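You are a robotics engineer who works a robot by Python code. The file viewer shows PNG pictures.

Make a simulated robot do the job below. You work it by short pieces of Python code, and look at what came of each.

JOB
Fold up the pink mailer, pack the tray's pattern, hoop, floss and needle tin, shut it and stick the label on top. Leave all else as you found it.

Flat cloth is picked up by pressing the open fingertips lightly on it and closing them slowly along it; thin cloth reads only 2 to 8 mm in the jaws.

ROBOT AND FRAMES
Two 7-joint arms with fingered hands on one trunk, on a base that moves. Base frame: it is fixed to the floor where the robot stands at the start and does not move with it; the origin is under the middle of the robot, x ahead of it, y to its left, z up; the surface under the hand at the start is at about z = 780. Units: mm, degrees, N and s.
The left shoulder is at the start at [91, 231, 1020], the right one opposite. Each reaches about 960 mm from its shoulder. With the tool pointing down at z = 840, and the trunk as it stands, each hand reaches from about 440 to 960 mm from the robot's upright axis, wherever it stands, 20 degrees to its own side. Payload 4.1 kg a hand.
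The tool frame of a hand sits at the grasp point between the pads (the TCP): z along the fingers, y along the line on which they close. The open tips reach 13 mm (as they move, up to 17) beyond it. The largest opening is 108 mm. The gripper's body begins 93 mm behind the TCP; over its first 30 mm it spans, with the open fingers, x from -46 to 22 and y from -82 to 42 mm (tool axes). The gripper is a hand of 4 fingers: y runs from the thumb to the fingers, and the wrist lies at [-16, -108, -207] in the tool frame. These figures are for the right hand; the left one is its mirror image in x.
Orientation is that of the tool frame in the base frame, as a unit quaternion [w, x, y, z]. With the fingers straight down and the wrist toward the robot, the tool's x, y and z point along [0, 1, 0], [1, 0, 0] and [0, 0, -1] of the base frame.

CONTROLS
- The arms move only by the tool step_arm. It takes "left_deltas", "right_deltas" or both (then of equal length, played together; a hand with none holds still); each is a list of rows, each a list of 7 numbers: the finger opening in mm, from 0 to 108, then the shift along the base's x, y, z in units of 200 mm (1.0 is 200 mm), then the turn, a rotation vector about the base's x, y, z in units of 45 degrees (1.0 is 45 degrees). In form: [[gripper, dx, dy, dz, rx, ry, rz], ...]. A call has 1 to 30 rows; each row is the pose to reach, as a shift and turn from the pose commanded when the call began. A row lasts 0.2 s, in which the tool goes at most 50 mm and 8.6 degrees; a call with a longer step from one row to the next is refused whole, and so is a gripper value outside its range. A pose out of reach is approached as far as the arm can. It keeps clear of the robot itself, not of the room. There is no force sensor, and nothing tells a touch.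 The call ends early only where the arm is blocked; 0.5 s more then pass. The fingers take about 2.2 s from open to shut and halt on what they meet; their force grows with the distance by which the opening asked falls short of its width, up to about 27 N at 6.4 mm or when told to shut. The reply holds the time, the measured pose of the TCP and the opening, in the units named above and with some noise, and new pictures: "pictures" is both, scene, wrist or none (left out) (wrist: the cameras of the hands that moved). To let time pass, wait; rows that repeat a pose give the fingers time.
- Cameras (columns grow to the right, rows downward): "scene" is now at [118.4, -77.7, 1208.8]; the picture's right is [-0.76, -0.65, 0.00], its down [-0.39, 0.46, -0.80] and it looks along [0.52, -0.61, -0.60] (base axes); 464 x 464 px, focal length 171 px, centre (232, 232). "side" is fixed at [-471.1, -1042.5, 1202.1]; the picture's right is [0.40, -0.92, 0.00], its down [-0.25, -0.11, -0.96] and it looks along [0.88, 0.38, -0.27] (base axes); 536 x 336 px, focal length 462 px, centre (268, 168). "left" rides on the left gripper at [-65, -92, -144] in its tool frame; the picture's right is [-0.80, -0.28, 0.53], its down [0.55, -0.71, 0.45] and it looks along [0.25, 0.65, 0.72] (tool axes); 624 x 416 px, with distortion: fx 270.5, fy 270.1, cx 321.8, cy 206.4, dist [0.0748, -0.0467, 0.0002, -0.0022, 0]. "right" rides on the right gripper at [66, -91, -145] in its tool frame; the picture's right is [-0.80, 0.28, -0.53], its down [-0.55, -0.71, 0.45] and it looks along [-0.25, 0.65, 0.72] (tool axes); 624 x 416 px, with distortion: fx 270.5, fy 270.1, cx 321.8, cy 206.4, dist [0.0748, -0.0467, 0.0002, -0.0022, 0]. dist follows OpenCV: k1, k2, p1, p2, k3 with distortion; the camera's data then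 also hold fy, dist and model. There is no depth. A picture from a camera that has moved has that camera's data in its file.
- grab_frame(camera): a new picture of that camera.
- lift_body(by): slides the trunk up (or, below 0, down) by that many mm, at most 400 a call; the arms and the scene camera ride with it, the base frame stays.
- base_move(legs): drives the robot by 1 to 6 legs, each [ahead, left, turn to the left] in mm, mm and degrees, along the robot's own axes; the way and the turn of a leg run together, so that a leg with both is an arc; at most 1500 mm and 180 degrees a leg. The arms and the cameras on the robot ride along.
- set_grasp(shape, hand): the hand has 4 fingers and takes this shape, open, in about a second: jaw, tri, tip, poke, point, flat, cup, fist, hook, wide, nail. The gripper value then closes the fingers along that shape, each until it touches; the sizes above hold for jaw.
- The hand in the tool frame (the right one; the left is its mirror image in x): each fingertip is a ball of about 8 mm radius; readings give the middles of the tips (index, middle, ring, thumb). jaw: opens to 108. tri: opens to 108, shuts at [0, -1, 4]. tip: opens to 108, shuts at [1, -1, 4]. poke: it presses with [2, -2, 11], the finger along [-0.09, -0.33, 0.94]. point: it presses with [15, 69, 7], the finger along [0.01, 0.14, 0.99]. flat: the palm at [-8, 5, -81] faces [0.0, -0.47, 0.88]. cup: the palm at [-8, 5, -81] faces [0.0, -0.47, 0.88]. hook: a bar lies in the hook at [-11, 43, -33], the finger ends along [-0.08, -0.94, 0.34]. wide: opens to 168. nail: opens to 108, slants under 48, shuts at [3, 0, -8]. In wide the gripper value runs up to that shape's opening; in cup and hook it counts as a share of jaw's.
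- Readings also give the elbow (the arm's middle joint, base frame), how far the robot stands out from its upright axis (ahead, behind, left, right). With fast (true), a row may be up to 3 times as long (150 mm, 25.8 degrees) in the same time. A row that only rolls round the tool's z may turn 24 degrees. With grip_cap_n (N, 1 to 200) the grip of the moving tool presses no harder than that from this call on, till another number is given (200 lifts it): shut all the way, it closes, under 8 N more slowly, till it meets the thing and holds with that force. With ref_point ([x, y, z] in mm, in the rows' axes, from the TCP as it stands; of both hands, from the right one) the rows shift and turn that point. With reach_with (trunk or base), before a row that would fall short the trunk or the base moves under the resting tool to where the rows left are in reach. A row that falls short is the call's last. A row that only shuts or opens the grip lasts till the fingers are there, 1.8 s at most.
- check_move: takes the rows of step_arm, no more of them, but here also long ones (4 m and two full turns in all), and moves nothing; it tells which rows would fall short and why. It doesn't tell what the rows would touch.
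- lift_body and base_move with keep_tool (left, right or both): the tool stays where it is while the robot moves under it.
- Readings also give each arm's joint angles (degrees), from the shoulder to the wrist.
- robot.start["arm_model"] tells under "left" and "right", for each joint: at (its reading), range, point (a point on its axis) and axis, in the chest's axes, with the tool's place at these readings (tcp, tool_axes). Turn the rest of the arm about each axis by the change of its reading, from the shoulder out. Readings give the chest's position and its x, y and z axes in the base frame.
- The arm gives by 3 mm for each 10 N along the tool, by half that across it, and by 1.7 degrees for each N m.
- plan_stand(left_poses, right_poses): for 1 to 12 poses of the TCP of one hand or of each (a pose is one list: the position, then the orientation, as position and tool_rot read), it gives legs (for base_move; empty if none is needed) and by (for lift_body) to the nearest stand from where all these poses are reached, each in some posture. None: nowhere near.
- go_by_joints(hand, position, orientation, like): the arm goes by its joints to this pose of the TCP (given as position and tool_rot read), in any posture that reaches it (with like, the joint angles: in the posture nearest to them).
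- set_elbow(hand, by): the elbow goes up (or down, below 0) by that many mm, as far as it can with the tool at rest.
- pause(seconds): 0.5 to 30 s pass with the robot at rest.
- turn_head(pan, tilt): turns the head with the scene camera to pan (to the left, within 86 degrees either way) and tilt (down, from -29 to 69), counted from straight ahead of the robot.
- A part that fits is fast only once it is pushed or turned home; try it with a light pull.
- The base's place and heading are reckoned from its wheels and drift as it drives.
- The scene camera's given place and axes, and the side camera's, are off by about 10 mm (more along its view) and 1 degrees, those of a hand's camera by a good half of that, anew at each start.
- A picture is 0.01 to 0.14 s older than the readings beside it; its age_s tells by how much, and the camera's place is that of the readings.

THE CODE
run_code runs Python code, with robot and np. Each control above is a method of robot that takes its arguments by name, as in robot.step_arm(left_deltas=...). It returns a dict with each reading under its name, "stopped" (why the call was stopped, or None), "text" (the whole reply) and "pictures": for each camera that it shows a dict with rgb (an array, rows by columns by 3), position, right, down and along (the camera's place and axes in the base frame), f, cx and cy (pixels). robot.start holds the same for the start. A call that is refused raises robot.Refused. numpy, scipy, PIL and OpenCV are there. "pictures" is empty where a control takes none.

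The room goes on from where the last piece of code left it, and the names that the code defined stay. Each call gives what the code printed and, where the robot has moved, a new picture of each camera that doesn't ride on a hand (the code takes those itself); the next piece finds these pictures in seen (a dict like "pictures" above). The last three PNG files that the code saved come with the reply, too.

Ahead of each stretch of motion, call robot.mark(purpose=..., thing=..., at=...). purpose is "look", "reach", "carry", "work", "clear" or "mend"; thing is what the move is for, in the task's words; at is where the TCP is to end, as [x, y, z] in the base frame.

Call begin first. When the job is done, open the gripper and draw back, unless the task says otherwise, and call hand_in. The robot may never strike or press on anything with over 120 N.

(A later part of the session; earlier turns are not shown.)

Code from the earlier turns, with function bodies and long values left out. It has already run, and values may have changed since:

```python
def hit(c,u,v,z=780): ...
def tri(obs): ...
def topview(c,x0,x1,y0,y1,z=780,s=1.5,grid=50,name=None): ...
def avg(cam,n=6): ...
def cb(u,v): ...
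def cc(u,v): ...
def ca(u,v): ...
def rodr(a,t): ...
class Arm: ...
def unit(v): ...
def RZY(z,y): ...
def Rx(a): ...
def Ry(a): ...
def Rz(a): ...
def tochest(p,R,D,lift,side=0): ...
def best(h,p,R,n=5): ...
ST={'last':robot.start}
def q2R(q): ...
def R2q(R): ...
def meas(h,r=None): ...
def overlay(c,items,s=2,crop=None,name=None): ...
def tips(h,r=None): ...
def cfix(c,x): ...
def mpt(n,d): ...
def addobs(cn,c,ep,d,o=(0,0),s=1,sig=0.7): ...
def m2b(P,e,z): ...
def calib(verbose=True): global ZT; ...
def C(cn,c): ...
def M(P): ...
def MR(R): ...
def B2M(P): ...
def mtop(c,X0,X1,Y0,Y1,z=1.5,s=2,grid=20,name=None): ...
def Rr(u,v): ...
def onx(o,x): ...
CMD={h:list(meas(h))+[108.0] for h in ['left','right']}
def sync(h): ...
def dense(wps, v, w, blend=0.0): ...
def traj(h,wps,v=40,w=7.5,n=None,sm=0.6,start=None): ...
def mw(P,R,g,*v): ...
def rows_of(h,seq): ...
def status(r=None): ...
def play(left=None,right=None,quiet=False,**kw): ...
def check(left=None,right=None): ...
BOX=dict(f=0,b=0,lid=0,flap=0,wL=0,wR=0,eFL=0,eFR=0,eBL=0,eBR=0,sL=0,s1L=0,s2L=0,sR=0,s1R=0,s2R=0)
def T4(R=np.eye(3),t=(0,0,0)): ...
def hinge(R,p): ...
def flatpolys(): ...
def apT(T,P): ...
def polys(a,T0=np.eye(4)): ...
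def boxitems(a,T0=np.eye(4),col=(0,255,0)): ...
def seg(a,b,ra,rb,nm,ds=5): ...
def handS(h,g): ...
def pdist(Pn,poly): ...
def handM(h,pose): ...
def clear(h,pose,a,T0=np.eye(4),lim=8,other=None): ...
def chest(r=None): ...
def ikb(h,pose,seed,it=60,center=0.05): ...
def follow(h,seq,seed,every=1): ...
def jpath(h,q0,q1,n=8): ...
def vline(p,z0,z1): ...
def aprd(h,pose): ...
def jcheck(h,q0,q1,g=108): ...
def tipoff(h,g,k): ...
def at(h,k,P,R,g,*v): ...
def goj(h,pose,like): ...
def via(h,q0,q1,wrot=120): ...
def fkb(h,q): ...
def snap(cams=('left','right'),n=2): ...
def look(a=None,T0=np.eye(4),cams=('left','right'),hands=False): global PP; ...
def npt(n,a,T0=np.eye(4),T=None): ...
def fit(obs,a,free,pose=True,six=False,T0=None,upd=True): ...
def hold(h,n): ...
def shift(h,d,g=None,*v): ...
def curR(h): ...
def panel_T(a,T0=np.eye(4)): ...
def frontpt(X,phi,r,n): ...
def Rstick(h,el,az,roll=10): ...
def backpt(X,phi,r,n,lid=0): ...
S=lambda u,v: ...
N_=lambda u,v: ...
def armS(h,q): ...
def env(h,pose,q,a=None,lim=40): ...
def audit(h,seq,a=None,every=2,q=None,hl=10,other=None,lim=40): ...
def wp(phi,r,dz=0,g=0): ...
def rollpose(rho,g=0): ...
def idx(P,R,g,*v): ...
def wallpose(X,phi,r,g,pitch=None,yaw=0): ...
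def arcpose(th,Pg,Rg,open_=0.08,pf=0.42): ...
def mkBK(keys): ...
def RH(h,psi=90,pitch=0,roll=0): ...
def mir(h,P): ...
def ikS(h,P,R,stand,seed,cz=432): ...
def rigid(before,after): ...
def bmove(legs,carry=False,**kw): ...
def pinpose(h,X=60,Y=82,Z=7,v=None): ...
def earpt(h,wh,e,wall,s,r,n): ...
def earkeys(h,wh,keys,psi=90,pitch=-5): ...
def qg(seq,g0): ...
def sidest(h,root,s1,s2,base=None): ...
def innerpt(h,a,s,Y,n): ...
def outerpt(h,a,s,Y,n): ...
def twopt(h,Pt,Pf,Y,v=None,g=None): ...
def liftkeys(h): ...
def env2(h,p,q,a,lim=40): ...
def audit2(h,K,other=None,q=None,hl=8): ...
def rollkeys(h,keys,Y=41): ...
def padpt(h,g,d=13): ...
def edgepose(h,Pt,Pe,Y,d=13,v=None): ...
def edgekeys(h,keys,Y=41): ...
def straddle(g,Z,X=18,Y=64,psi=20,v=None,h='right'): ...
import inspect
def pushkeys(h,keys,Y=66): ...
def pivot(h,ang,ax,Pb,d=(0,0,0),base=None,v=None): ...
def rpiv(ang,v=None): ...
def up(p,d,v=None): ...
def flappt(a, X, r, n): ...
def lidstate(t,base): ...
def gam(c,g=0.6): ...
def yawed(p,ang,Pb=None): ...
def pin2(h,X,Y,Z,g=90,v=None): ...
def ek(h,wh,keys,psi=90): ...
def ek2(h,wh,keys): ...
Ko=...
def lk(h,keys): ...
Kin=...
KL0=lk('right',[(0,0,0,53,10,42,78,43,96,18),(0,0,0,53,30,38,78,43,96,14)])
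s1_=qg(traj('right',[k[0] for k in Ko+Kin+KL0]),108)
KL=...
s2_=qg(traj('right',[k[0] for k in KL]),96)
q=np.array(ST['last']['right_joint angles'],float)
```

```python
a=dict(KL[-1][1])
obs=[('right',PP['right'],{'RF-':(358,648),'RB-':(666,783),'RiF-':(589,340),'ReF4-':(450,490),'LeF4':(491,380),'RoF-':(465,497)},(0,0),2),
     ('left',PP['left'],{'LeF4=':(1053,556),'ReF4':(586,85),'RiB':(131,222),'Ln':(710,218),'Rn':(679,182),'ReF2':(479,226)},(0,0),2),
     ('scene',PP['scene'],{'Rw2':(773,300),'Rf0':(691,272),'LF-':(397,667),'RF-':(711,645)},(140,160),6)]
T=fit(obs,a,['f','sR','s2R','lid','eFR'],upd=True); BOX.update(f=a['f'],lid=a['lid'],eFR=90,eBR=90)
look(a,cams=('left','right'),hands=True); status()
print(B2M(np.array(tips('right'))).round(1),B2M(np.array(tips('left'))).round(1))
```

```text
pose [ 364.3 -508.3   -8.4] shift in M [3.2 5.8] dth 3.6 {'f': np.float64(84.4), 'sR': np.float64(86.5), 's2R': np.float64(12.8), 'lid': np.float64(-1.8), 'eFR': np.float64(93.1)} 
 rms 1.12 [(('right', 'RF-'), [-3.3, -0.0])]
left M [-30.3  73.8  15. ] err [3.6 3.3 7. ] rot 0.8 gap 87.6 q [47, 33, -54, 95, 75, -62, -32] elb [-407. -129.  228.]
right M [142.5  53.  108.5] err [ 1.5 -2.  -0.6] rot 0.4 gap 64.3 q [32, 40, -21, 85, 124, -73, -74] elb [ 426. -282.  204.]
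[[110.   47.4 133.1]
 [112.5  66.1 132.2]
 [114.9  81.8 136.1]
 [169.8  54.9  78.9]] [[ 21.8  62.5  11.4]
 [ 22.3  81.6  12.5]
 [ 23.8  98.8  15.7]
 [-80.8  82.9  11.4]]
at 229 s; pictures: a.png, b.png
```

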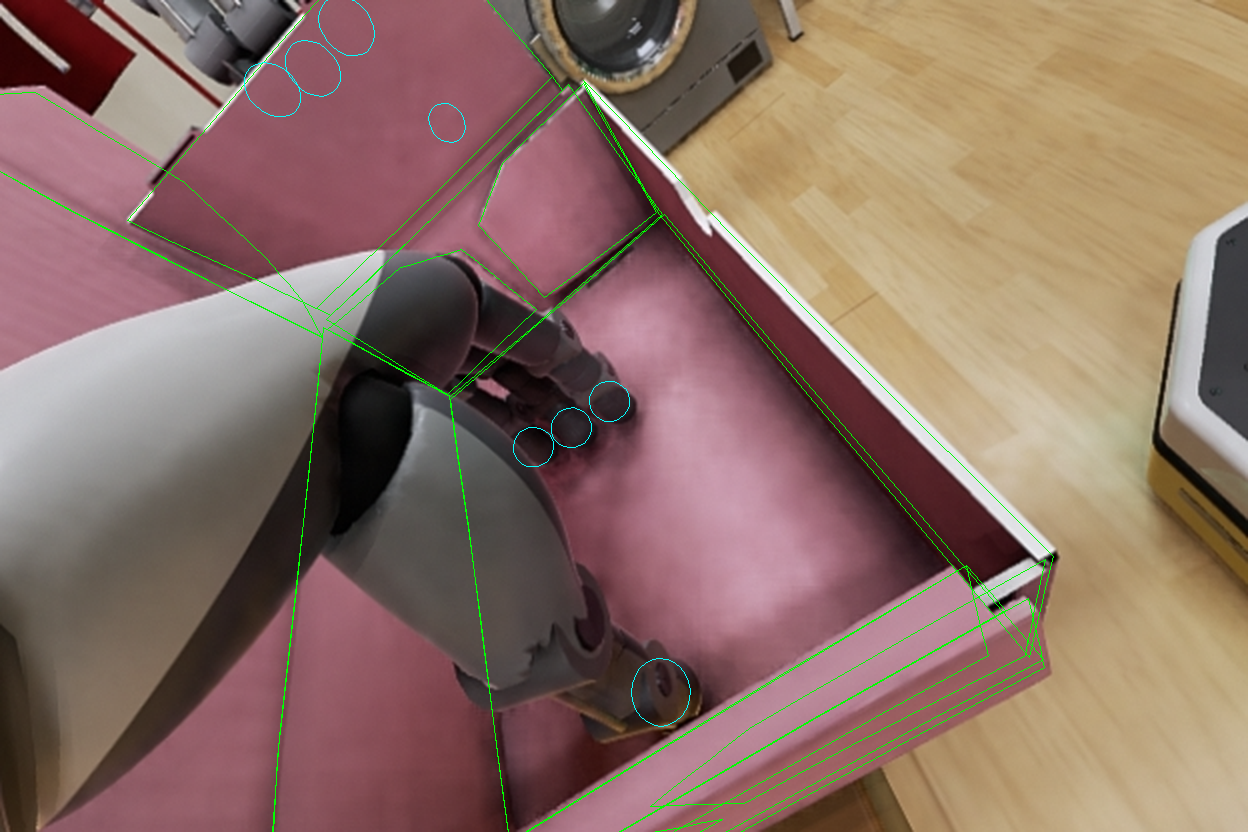

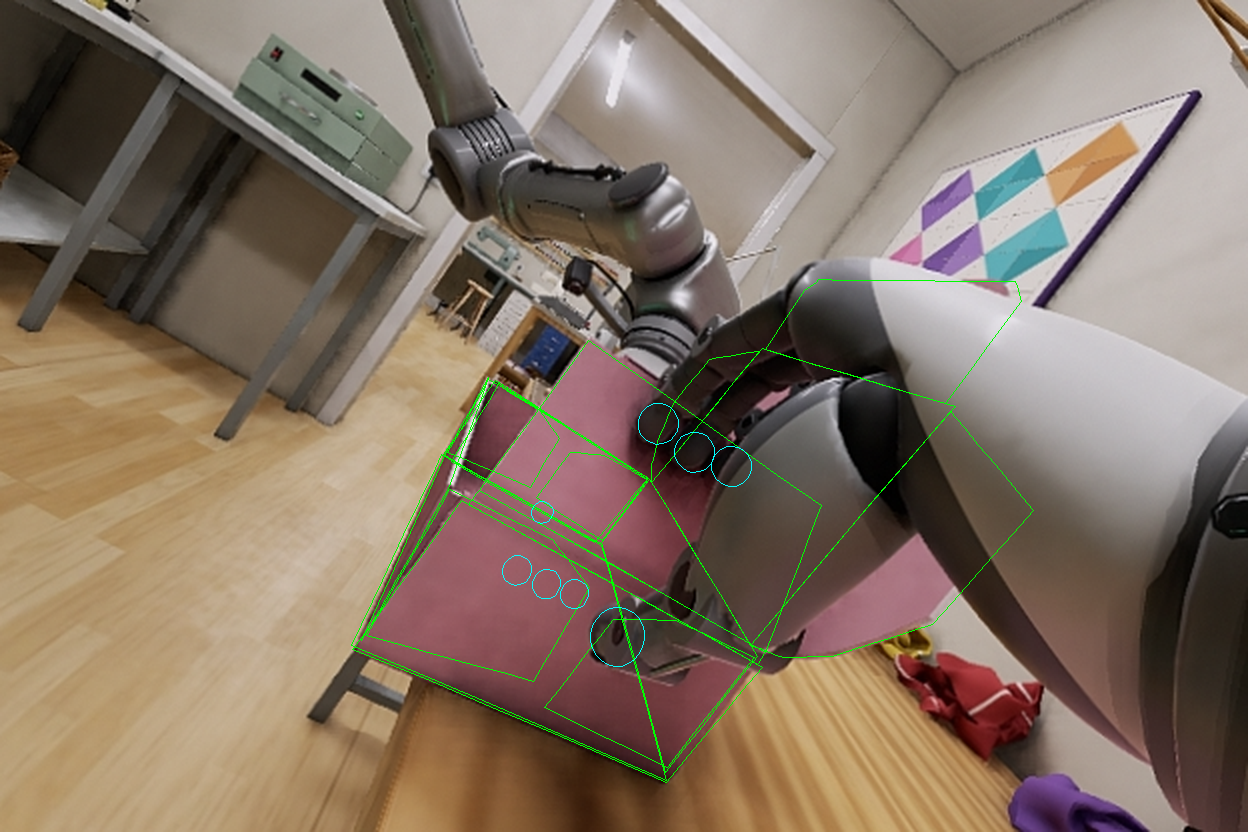

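```python
KP=pushkeys('right',[(90,17,17,57,43,63,16),(91,25,25,56,43,63,14)],Y=56)
KR=rollkeys('right',[(91,34,34,55,50,11,14),(91,45,45,54,43,10,14),(91,55,55,53,37,9,14),(91,65,65,52,32,8.5,12),(90.5,75,75,51,28,8,10),(90,83,83,50,26,8,8),(90,90,90,48,25,8,6)],57)
q=audit2('right',KP+KR,other=meas('left')+(88,),hl=10)
for p,a in KP+KR: print({str(k):v for k,v in clear('left',meas('left')+(88,),a,lim=20).items() if 'R/' in k},end=' ')
```

```text
pitch 41 g 67
   pitch 30 g 64
   pitch 22 g 57
   pitch 14 g 46
   pitch 6 g 32
   pitch 0 g 19
   pitch -4 g 7
[121.  56. 107.] 63 [34, 35, -18, 82, 119, -78, -73]  {} {'s2R/index': 0.0, 's2R/middle': -0.0, 's2R/ring': 4.0}
[105.  56.  96.] 63 [33, 31, -17, 82, 116, -79, -73]  {} {'sR/thumb': 9.1, 's1R/thumb': 9.9, 's2R/index': -0.2, 's2R/middle': -0.0, 's2R/ring': 4.0}
[97. 57. 82.] 67 [33, 30, -17, 82, 112, -79, -72]  {} {'eFR/thumb': 5.1, 'sR/thumb': 3.0, 's2R/index': -0.5, 's2R/middle': -0.0, 's2R/ring': 3.7}
[92. 57. 68.] 64 [34, 32, -23, 87, 105, -75, -66]  {} {'eFR/thumb': 4.2, 'sR/thumb': 2.0, 's2R/index': -0.6, 's2R/middle': -0.0, 's2R/ring': 3.3}
[91. 57. 56.] 57 [37, 34, -29, 90, 99, -73, -61]  {} {'eFR/thumb': 3.3, 'sR/thumb': 1.0, 's2R/index': -0.7, 's2R/middle': -0.0, 's2R/ring': 2.8, 'OTHER/middle': 7.0, 'OTHER/ring': 7.2}
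[94. 57. 45.] 46 [39, 36, -36, 92, 93, -71, -56]  {} {'eFR/thumb': 2.9, 'sR/thumb': 0.5, 's2R/index': -0.6, 's2R/middle': -0.0, 's2R/ring': 2.1, 'OTHER/ring': 9.8}
[99. 57. 36.] 32 [42, 37, -42, 94, 88, -71, -51]  {} {'eFR/thumb': 2.7, 'sR/thumb': -0.0, 's2R/index': -0.4, 's2R/middle': -0.0, 's2R/ring': 1.5}
[105.  57.  31.] 19 [45, 39, -47, 95, 85, -70, -46]  {'tbl/index': 18} {'eFR/thumb': 3.0, 'sR/thumb': -0.0, 's2R/index': -0.3, 's2R/middle': -0.0, 's2R/ring': 0.9}
[110.  57.  29.] 7 [48, 40, -51, 95, 84, -70, -44]  {'tbl/index': 15} {'eFR/index': 3.4, 'eFR/middle': 3.5, 'eFR/thumb': 3.0, 'eBR/middle': 9.3, 'eBR/ring': 3.8, 'sR/index': 6.4, 'sR/middle': 6.5, 'sR/ring': 6.7, 'sR/thumb': -0.0, 's2R/index': -0.1, 's2R/middle': -0.0, 's2R/ring': 0.2, 's2R/thumb': 6.5}
{} {} {} {'s2R/index': 18.1, 's2R/middle': 14.4, 's2R/ring': 11.3} {'s2R/index': 16.8, 's2R/middle': 12.8, 's2R/ring': 9.3} {'s2R/ring': 19.5} {} {} {}
at 229 s; pictures: none, as the robot has not moved
```

```python
W=[k[0] for k in KP+KR]; W[2]=(W[2][0],W[2][1],63,14); W[3]=(W[3][0],W[3][1],63,14)
sq=qg(traj('right',W,w=7),63); sq+=[(sq[-1][0],sq[-1][1],0)]
print([round(s[2]) for s in sq])
robot.mark(purpose='work',thing='pink mailer: right side wall',at=[float(x) for x in sq[-1][0]])
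ok=play(right=sq)
def settle(h,n=6,dt=0.8):
    last=None
    for i in range(n):
        r=robot.pause(seconds=dt); ST['last']=r; g=r[h+'_finger_gap']; print(g,r[h+'_fingertips'][1],r[h+'_fingertips'][3],r['time_s'])
        if last is not None and abs(g-last)<0.4: break
        last=g
print(ST['last']['right_finger_gap']); settle('right')
look(KR[-1][1],cams=('left','right','scene'),hands=True);
```

```text
[63, 63, 63, 63, 63, 63, 59, 52, 43, 32, 22, 12, 7, 0]
left M [-30.9  73.7  15.1] err [3.  3.2 7.1] rot 0.8 gap 88.2 q [47, 33, -54, 95, 75, -62, -32] elb [-409. -128.  229.]
right M [111.2  55.8  29.6] err [ 0.9 -1.2  1. ] rot 0.2 gap 32.3 q [47, 40, -50, 96, 83, -71, -44] elb [ 400. -212.  254.]
32.3
32.3 [-9.8, 24.5, 4.4] [-0.9, -18.9, 2.4] 238.0
32.9 [-9.8, 24.5, 4.4] [-0.9, -18.9, 2.4] 238.9
30.7 [-9.8, 24.5, 4.4] [-0.6, -18.5, 1.8] 239.7
29.7 [-9.8, 24.5, 4.4] [-0.6, -18.5, 1.8] 240.5
29.2 [-9.8, 24.5, 4.4] [-0.6, -18.5, 1.8] 241.3
30.3 [-9.8, 24.5, 4.4] [-0.6, -18.5, 1.8] 242.2
at 242 s; pictures: scene, side, a.png, b.png, c.png
```

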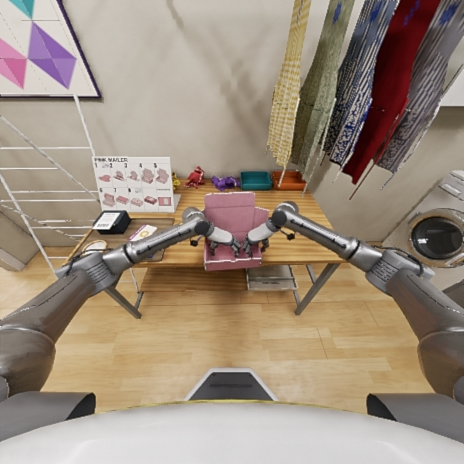

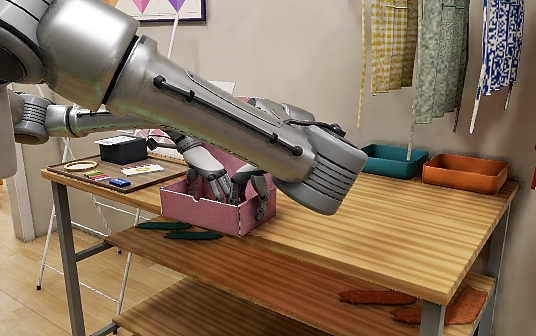

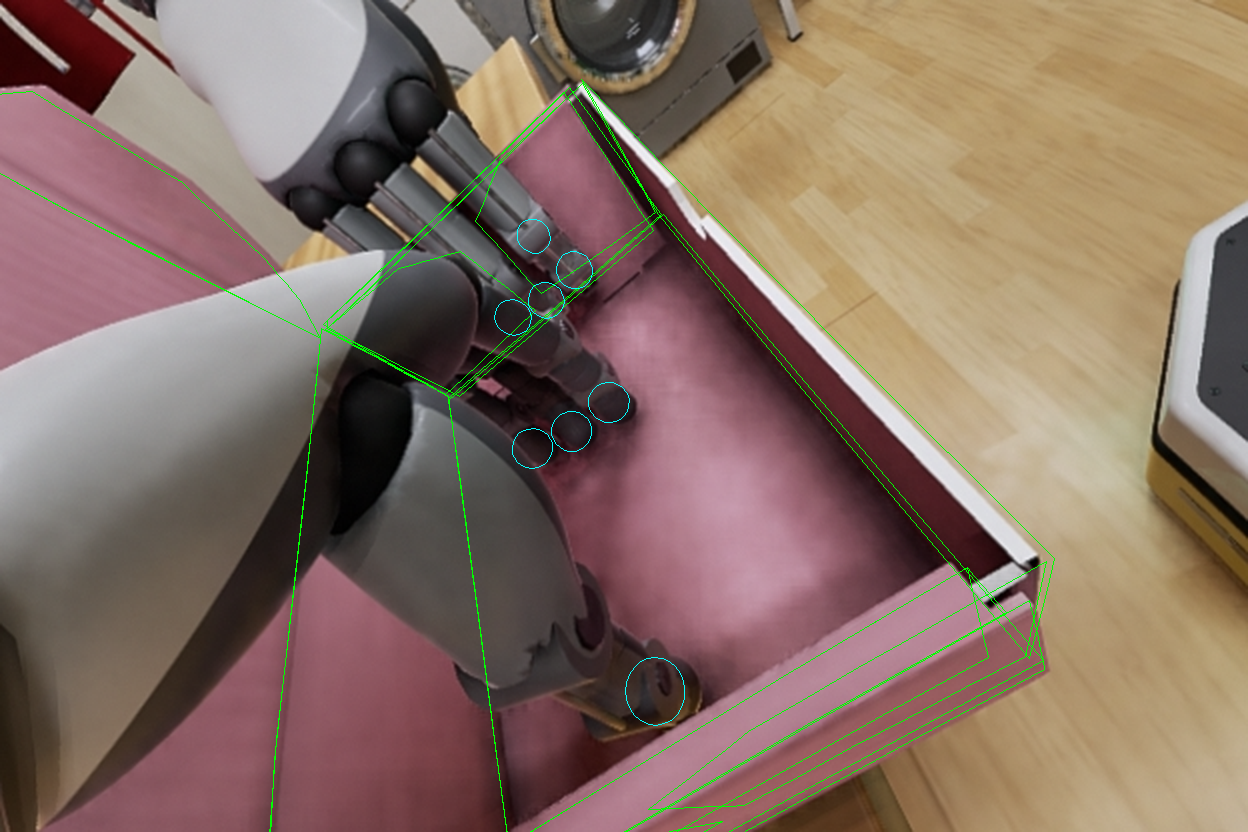

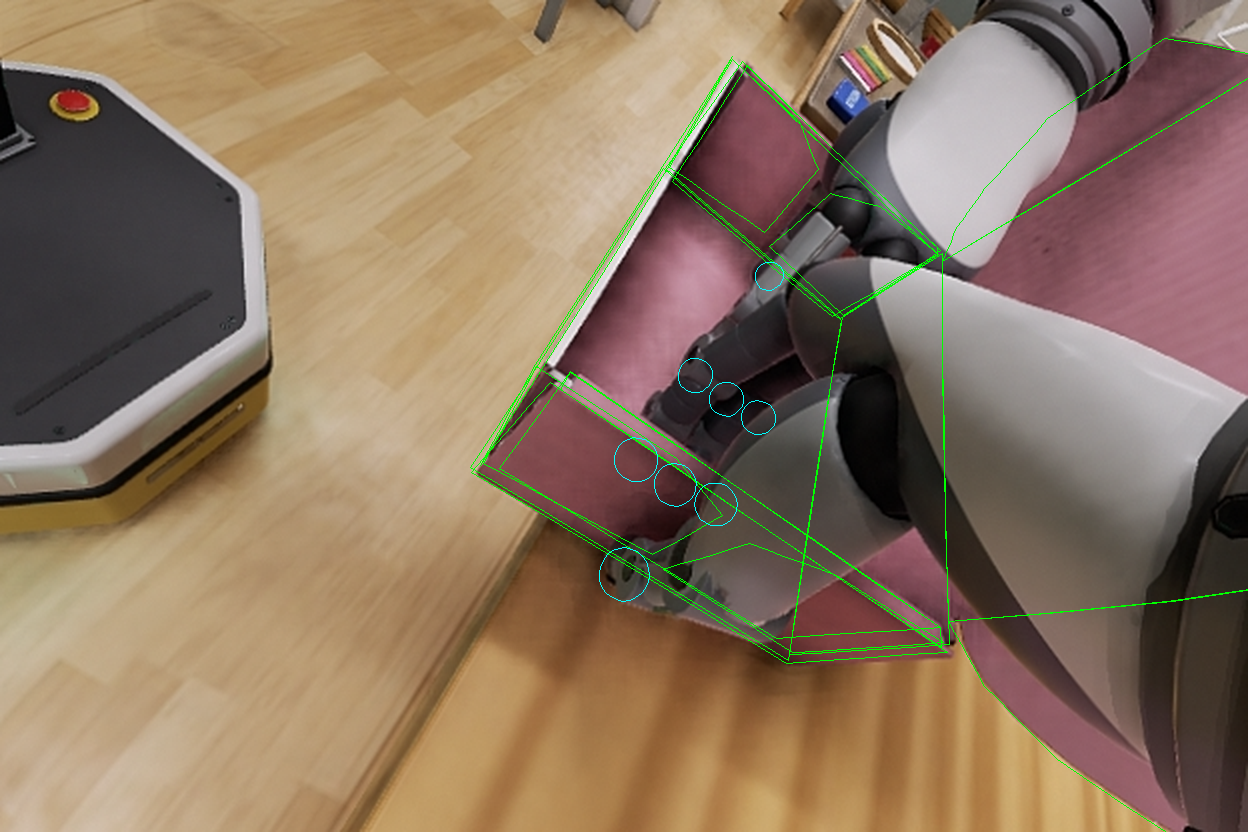

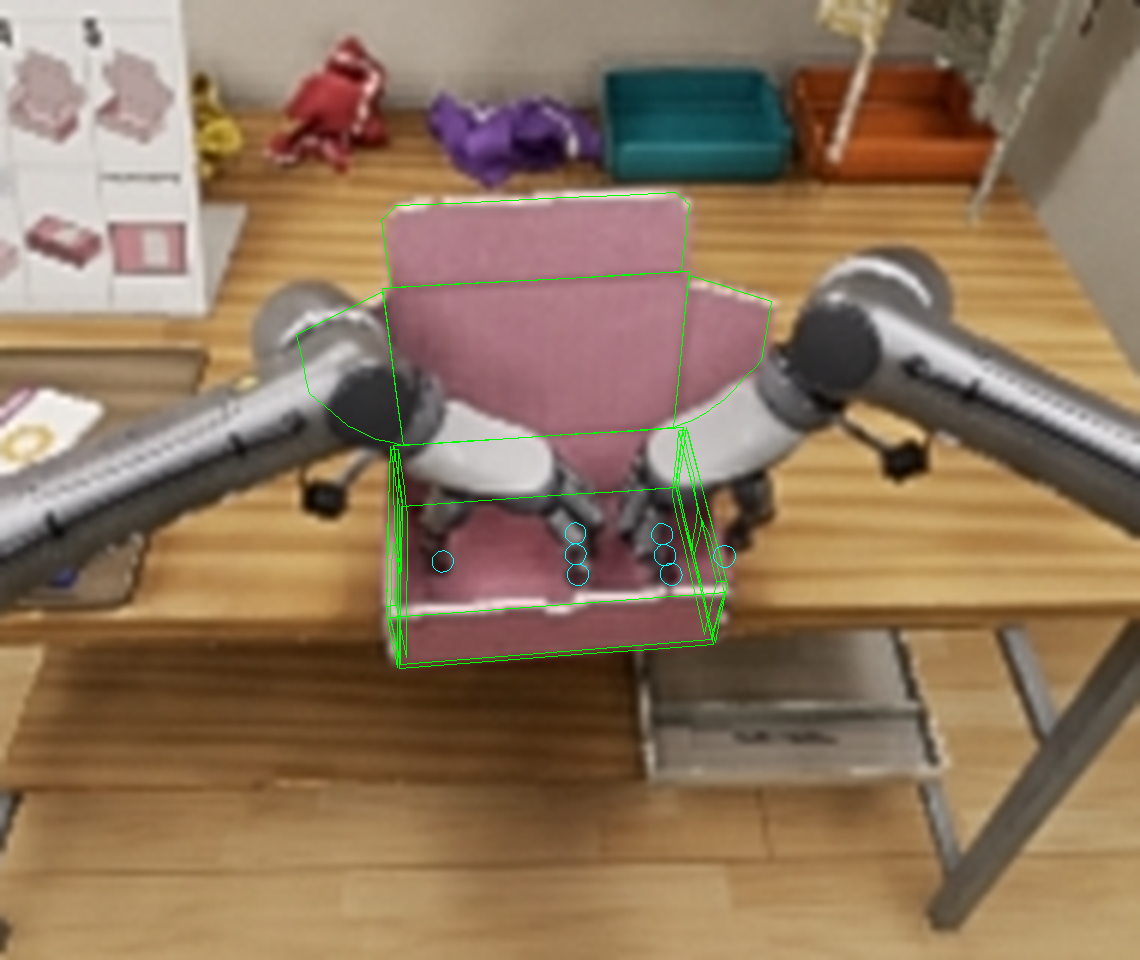

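```python
P2=snap(['right','side','scene','left'],4)
a=sidest('right',90,82,83)
it=[('ball',t,(0,255,255),8) for t in tips('right')]
overlay(C('left',gam(P2['left'])),boxitems(a,np.eye(4))+it,7,(210,30,370,190),'a.png')
overlay(C('side',gam(P2['side'])),it,14,(215,160,295,240),'b.png')
overlay(C('right',gam(P2['right'])),boxitems(a,np.eye(4))+it,6,(225,170,385,330),'c.png')
print(B2M(np.array(tips('right'))).round(1)); print(ST['last']['right_fingertips'])
```

```text
[[ 88.   46.7  25. ]
 [ 86.9  65.5  23.7]
 [ 87.1  82.1  28.1]
 [129.6  56.4  29.1]]
[[9.0, 23.3, 3.2], [-9.8, 24.5, 4.4], [-26.3, 24.0, -0.1], [-0.6, -18.5, 1.8]]
at 245 s; pictures: a.png, b.png, c.png
```

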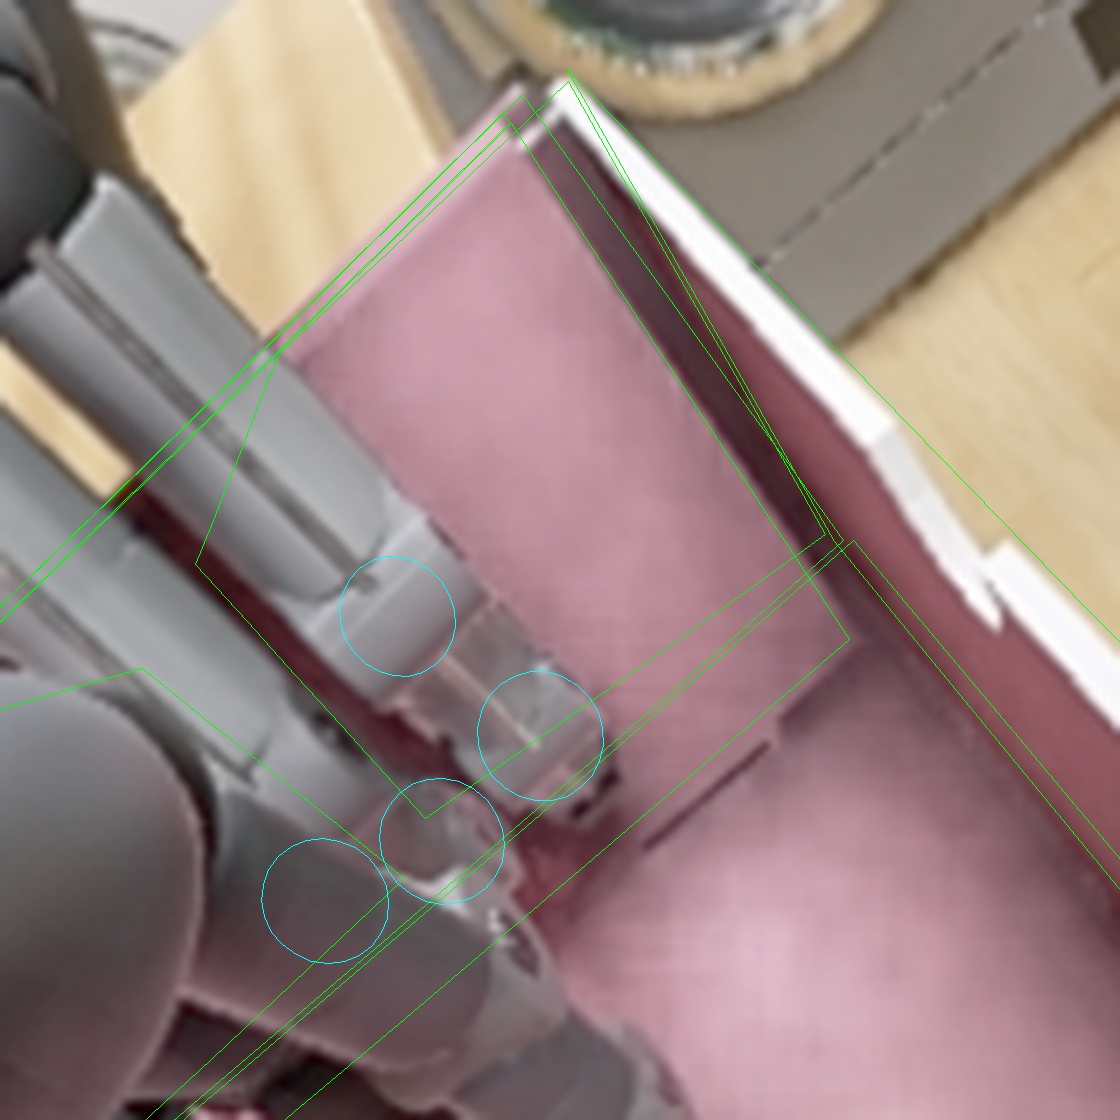

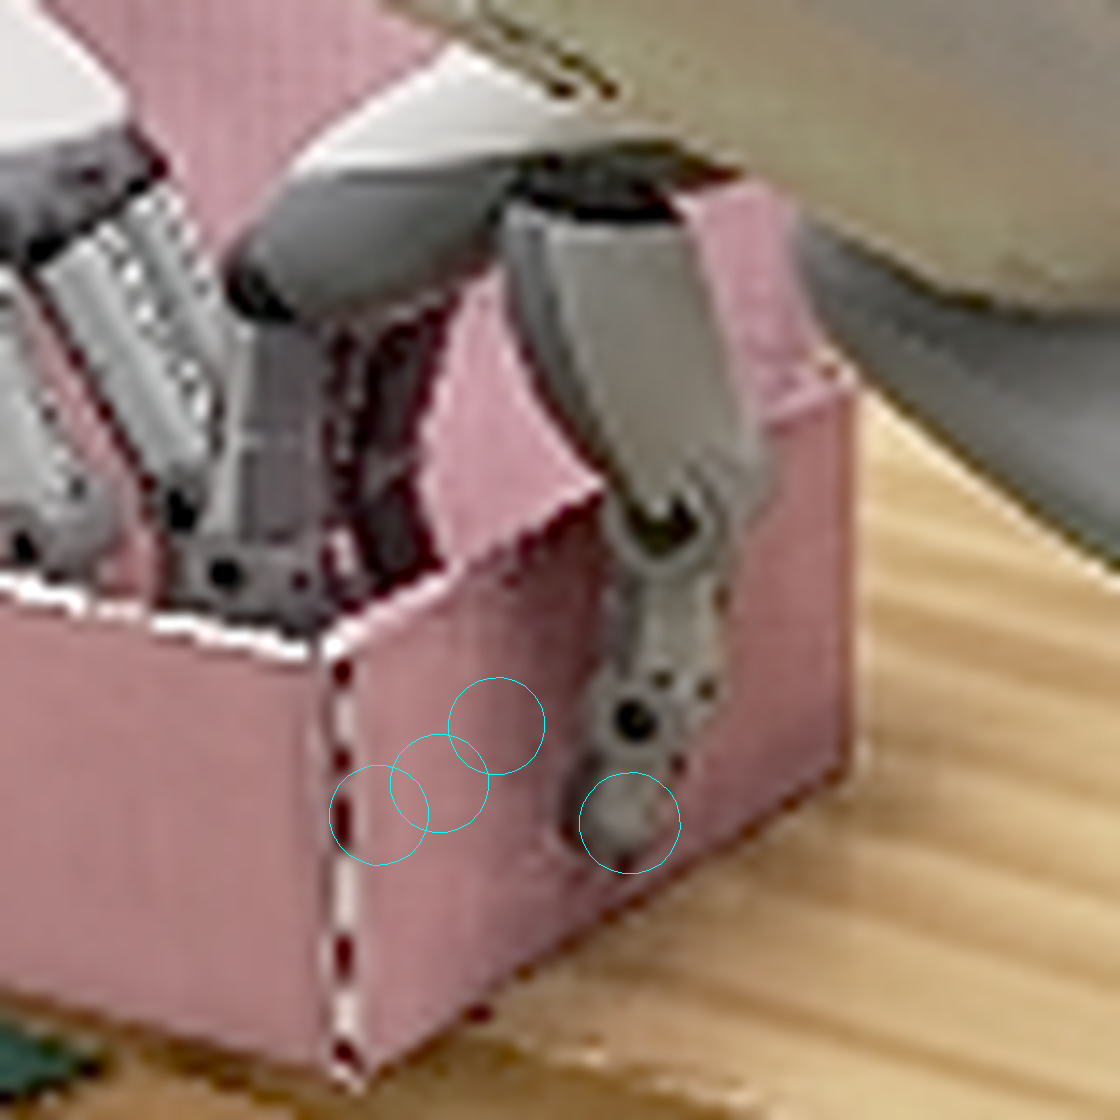

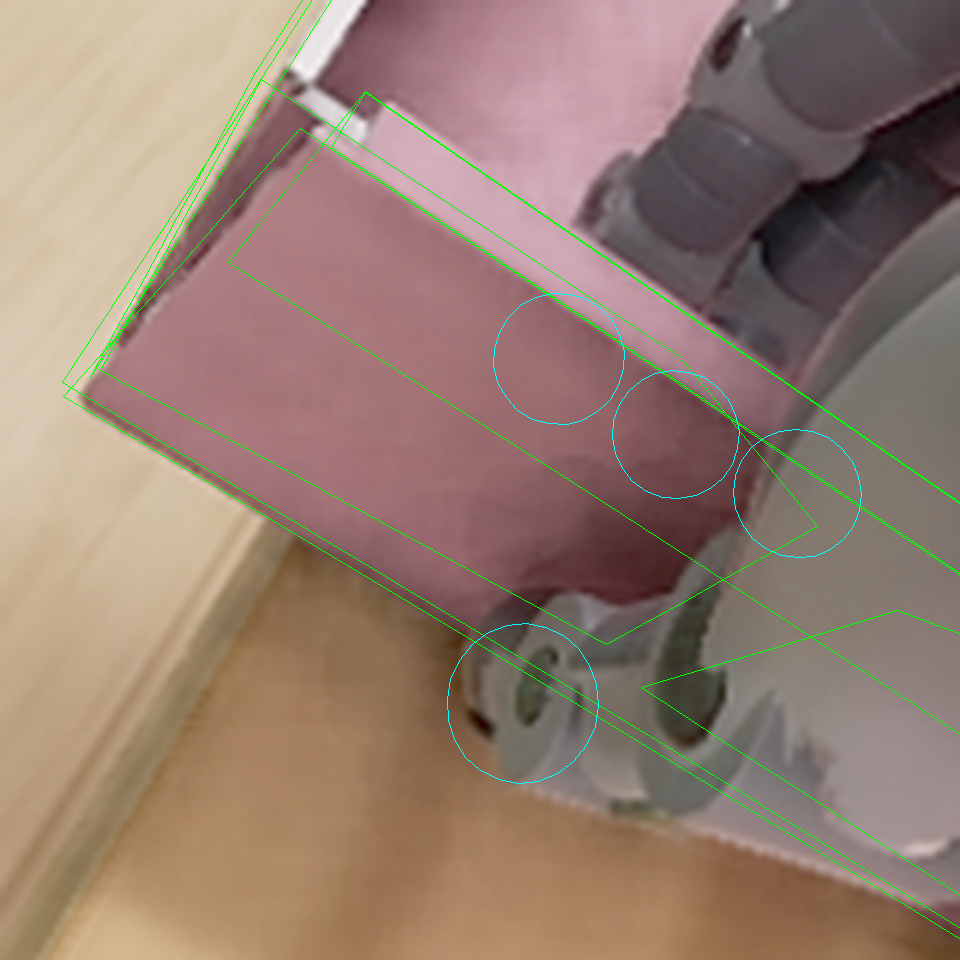

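```python
r=robot.pause(seconds=0.5); print(r['right_finger_gap'],r['time_s'])
ok=play(right=hold('right',2),grip_cap_n=200); print(ST['last']['right_finger_gap'])
settle('right',4,1.0)
```

```text
29.3 247.5
left M [-30.9  73.7  15.1] err [3.  3.2 7.1] rot 0.8 gap 88.2 q [47, 33, -54, 95, 75, -62, -32] elb [-409. -128.  229.]
right M [111.   55.8  29.7] err [ 0.7 -1.2  1.1] rot 0.2 gap 29.6 q [47, 40, -50, 96, 83, -71, -44] elb [ 400. -212.  254.]
29.6
29.9 [-9.8, 24.5, 4.4] [-0.6, -18.5, 1.8] 249.4
29.6 [-9.8, 24.5, 4.4] [-0.6, -18.5, 1.8] 250.4
at 250 s; pictures: scene, side
```

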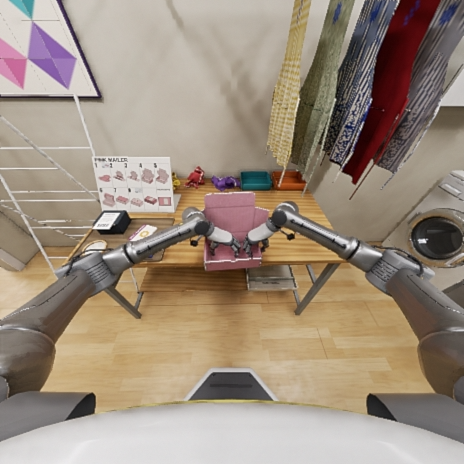

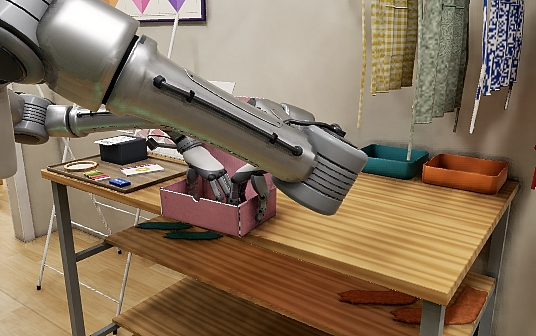

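```python
p,R,g=CMD['right']
robot.mark(purpose='work',thing='pink mailer: right side wall tabs',at=[float(x) for x in p])
ok=play(right=[(p,R,33)]); print(ST['last']['right_fingertips'])
ok=play(right=[(p,R,0)]); print(ST['last']['right_fingertips'])
settle('right',5,1.0)
```

```text
left M [-30.7  73.6  15. ] err [3.1 3.1 7. ] rot 0.8 gap 88.2 q [47, 33, -54, 95, 75, -62, -32] elb [-409. -128.  229.]
right M [109.3  57.2  29.2] err [-1.   0.2  0.6] rot 0.2 gap 32.8 q [47, 40, -50, 96, 83, -71, -44] elb [ 399. -214.  250.]
[[8.8, 25.1, 3.6], [-9.5, 25.1, 3.8], [-26.7, 25.4, 0.3], [-1.9, -23.4, 3.3]]
left M [-30.8  73.4  14.7] err [3.  2.9 6.7] rot 0.7 gap 88.1 q [47, 33, -54, 95, 76, -62, -32] elb [-410. -129.  233.]
right M [114.2  55.   25.7] err [ 3.9 -2.  -2.9] rot 0.3 gap 21.6 q [47, 40, -50, 96, 83, -71, -44] elb [ 401. -215.  250.]
[[8.9, 14.5, 1.7], [-10.0, 17.4, 1.1], [-27.4, 18.1, -0.9], [2.1, -4.0, 0.9]]
13.9 [-10.3, 15.1, 2.1] [1.6, -5.5, 1.0] 254.1
13.8 [-10.3, 15.1, 2.1] [1.6, -5.5, 1.0] 255.1
at 255 s; pictures: scene, side
```

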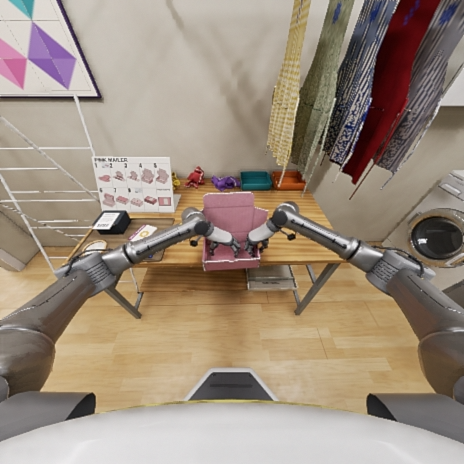

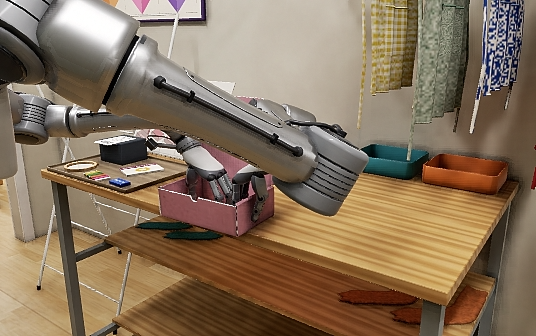

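```python
status(); p0=tuple(CMD['right'])
sq=[up(p0,(0,0,-z)) for z in (3,6,8)]
robot.mark(purpose='work',thing='pink mailer: right side wall tabs',at=[float(x) for x in sq[-1][0]])
ok=play(right=sq)
BOX.update(sR=90,s1R=90,s2R=90)
look(BOX,cams=('left','right'),hands=True)
overlay(C('left',gam(PP['left'])),[],7,(210,30,370,190),'c.png');
```

```text
left M [-32.8  72.9  14. ] err [1.1 2.4 6. ] rot 0.7 gap 88.1 q [47, 33, -54, 95, 76, -62, -32] elb [-408. -131.  231.]
right M [111.6  55.   28.1] err [ 1.3 -2.  -0.5] rot 0.2 gap 13.8 q [47, 40, -50, 96, 83, -71, -44] elb [ 399. -214.  253.]
left M [-32.8  72.8  14. ] err [1.  2.3 6. ] rot 0.8 gap 88.2 q [47, 33, -54, 95, 76, -62, -33] elb [-408. -129.  230.]
right M [111.7  55.5  27.1] err [ 1.4 -1.5  6.5] rot 0.2 gap 15.4 q [47, 39, -50, 95, 83, -70, -44] elb [ 396. -214.  253.]
at 256 s; pictures: scene, side, a.png, b.png, c.png
```

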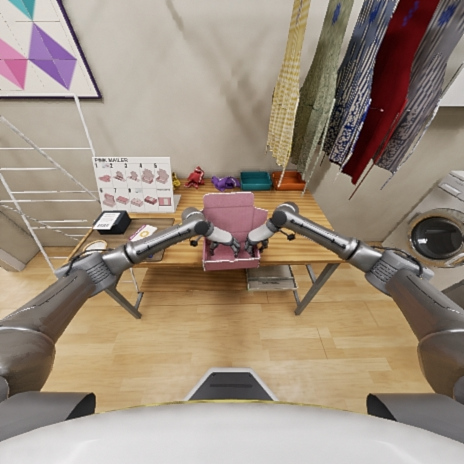

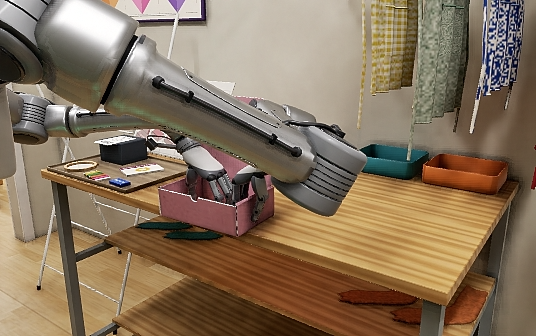

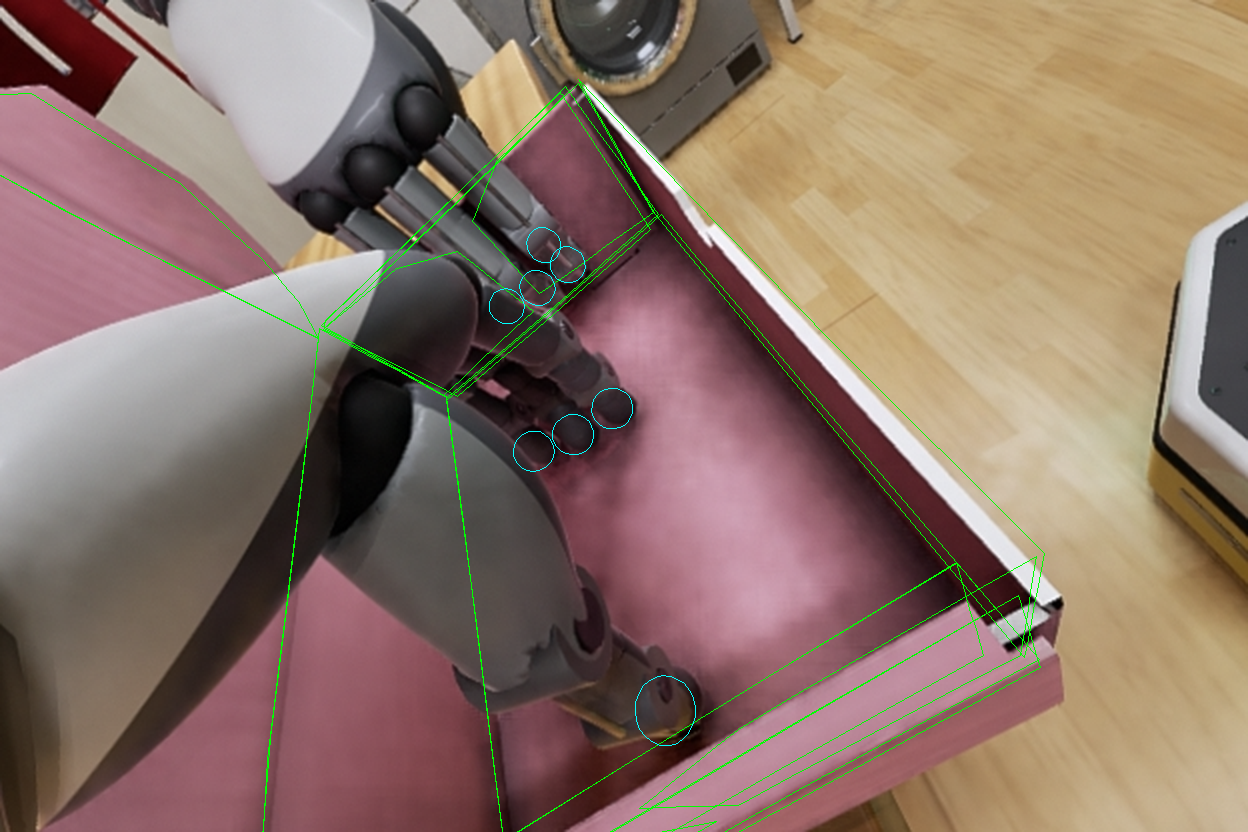

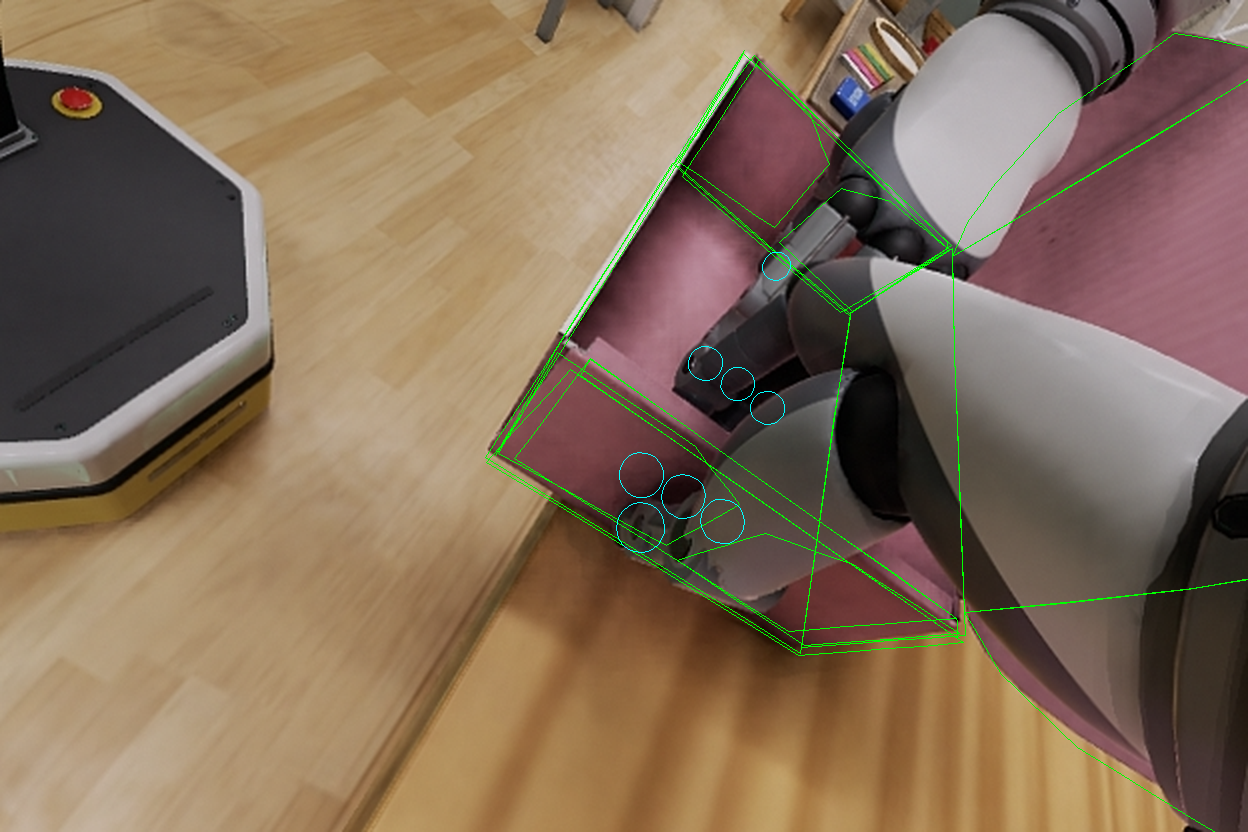

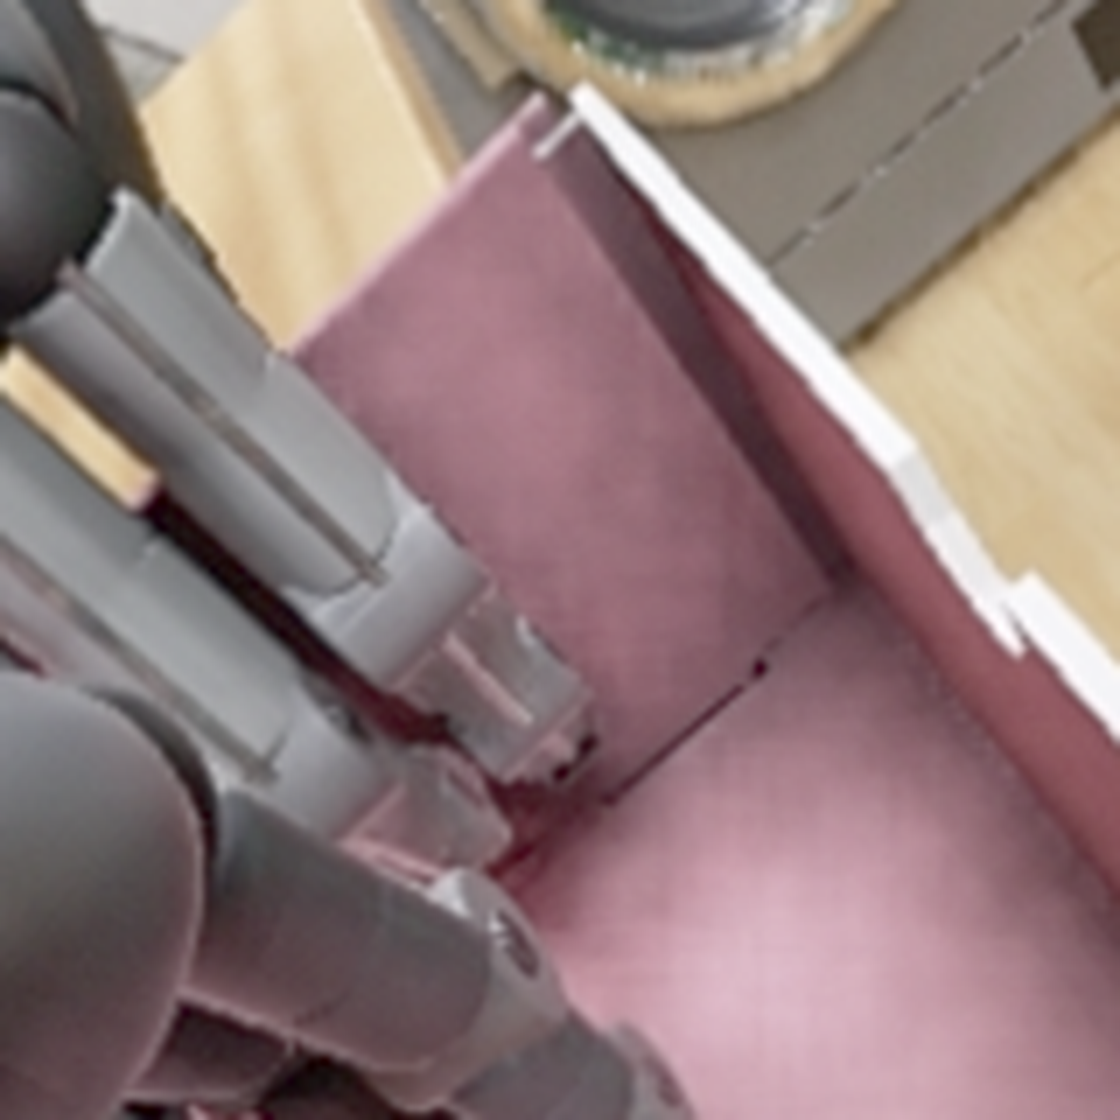

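```python
P2=snap(['scene','side'],6)
overlay(C('scene',P2['scene']),[],10,(60,195,180,275),'a.png')
overlay(C('side',P2['side']),[],10,(35,125,175,205),'b.png')
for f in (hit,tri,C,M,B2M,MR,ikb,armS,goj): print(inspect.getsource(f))
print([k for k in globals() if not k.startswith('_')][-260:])
```

```text
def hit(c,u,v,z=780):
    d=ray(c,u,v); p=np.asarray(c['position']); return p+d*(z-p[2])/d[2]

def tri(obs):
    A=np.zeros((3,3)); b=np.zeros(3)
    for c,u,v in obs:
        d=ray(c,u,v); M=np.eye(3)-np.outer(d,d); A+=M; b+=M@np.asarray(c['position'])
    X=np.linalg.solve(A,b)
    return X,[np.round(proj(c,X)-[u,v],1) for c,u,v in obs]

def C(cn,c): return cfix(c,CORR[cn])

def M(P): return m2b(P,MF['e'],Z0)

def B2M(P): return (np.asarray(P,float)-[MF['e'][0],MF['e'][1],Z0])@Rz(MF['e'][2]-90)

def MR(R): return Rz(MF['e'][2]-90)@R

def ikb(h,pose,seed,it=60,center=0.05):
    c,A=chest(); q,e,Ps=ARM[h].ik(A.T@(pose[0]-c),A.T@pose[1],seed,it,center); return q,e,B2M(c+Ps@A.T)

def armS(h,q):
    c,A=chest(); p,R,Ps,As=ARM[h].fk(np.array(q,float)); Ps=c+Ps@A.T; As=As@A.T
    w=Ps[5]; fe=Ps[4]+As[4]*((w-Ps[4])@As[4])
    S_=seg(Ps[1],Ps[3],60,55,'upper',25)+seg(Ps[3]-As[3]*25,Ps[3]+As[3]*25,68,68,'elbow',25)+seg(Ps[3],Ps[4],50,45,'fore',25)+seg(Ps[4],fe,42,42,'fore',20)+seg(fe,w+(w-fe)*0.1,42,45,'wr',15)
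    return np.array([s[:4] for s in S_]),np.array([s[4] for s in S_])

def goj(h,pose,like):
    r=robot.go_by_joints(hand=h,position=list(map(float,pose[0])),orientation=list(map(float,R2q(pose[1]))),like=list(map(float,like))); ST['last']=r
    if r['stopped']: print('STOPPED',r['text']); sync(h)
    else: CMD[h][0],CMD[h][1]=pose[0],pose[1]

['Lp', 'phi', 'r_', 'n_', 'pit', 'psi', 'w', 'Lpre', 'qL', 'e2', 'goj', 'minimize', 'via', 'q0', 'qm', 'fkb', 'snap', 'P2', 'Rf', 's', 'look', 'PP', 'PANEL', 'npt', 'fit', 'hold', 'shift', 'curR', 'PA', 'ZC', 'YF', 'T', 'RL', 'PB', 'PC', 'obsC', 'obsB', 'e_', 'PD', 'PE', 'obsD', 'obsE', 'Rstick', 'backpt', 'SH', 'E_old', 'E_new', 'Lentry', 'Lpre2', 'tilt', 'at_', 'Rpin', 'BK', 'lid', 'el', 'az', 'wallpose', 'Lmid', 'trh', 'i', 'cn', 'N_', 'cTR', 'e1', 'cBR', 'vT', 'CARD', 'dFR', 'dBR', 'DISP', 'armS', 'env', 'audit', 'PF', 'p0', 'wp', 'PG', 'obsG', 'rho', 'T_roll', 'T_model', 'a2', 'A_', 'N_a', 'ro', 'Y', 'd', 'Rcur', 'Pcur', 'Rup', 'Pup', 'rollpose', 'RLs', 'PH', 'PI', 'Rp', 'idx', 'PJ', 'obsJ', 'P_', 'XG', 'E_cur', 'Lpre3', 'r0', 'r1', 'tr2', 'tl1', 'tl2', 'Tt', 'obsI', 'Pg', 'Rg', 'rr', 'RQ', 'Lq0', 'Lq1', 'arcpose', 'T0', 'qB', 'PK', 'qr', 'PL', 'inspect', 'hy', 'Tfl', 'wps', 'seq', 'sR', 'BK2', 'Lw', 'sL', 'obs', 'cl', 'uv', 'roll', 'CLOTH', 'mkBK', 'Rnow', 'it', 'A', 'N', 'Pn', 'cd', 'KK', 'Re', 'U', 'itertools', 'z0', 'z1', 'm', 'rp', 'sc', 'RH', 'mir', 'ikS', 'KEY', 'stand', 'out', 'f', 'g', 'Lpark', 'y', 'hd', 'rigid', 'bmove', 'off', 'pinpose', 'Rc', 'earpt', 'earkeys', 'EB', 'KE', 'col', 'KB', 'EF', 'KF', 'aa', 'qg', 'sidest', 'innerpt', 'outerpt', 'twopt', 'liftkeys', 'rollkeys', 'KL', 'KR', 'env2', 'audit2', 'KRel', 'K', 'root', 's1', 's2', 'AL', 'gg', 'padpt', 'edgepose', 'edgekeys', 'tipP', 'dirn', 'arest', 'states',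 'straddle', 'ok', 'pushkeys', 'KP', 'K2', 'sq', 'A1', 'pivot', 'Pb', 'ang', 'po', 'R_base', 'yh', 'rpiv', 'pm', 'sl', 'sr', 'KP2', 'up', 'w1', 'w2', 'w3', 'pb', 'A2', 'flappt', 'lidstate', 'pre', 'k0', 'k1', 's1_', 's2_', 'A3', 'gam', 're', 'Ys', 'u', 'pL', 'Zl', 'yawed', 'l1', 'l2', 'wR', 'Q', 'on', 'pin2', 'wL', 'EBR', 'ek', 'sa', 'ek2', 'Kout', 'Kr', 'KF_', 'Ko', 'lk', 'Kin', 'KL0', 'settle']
at 256 s; pictures: a.png, b.png
```

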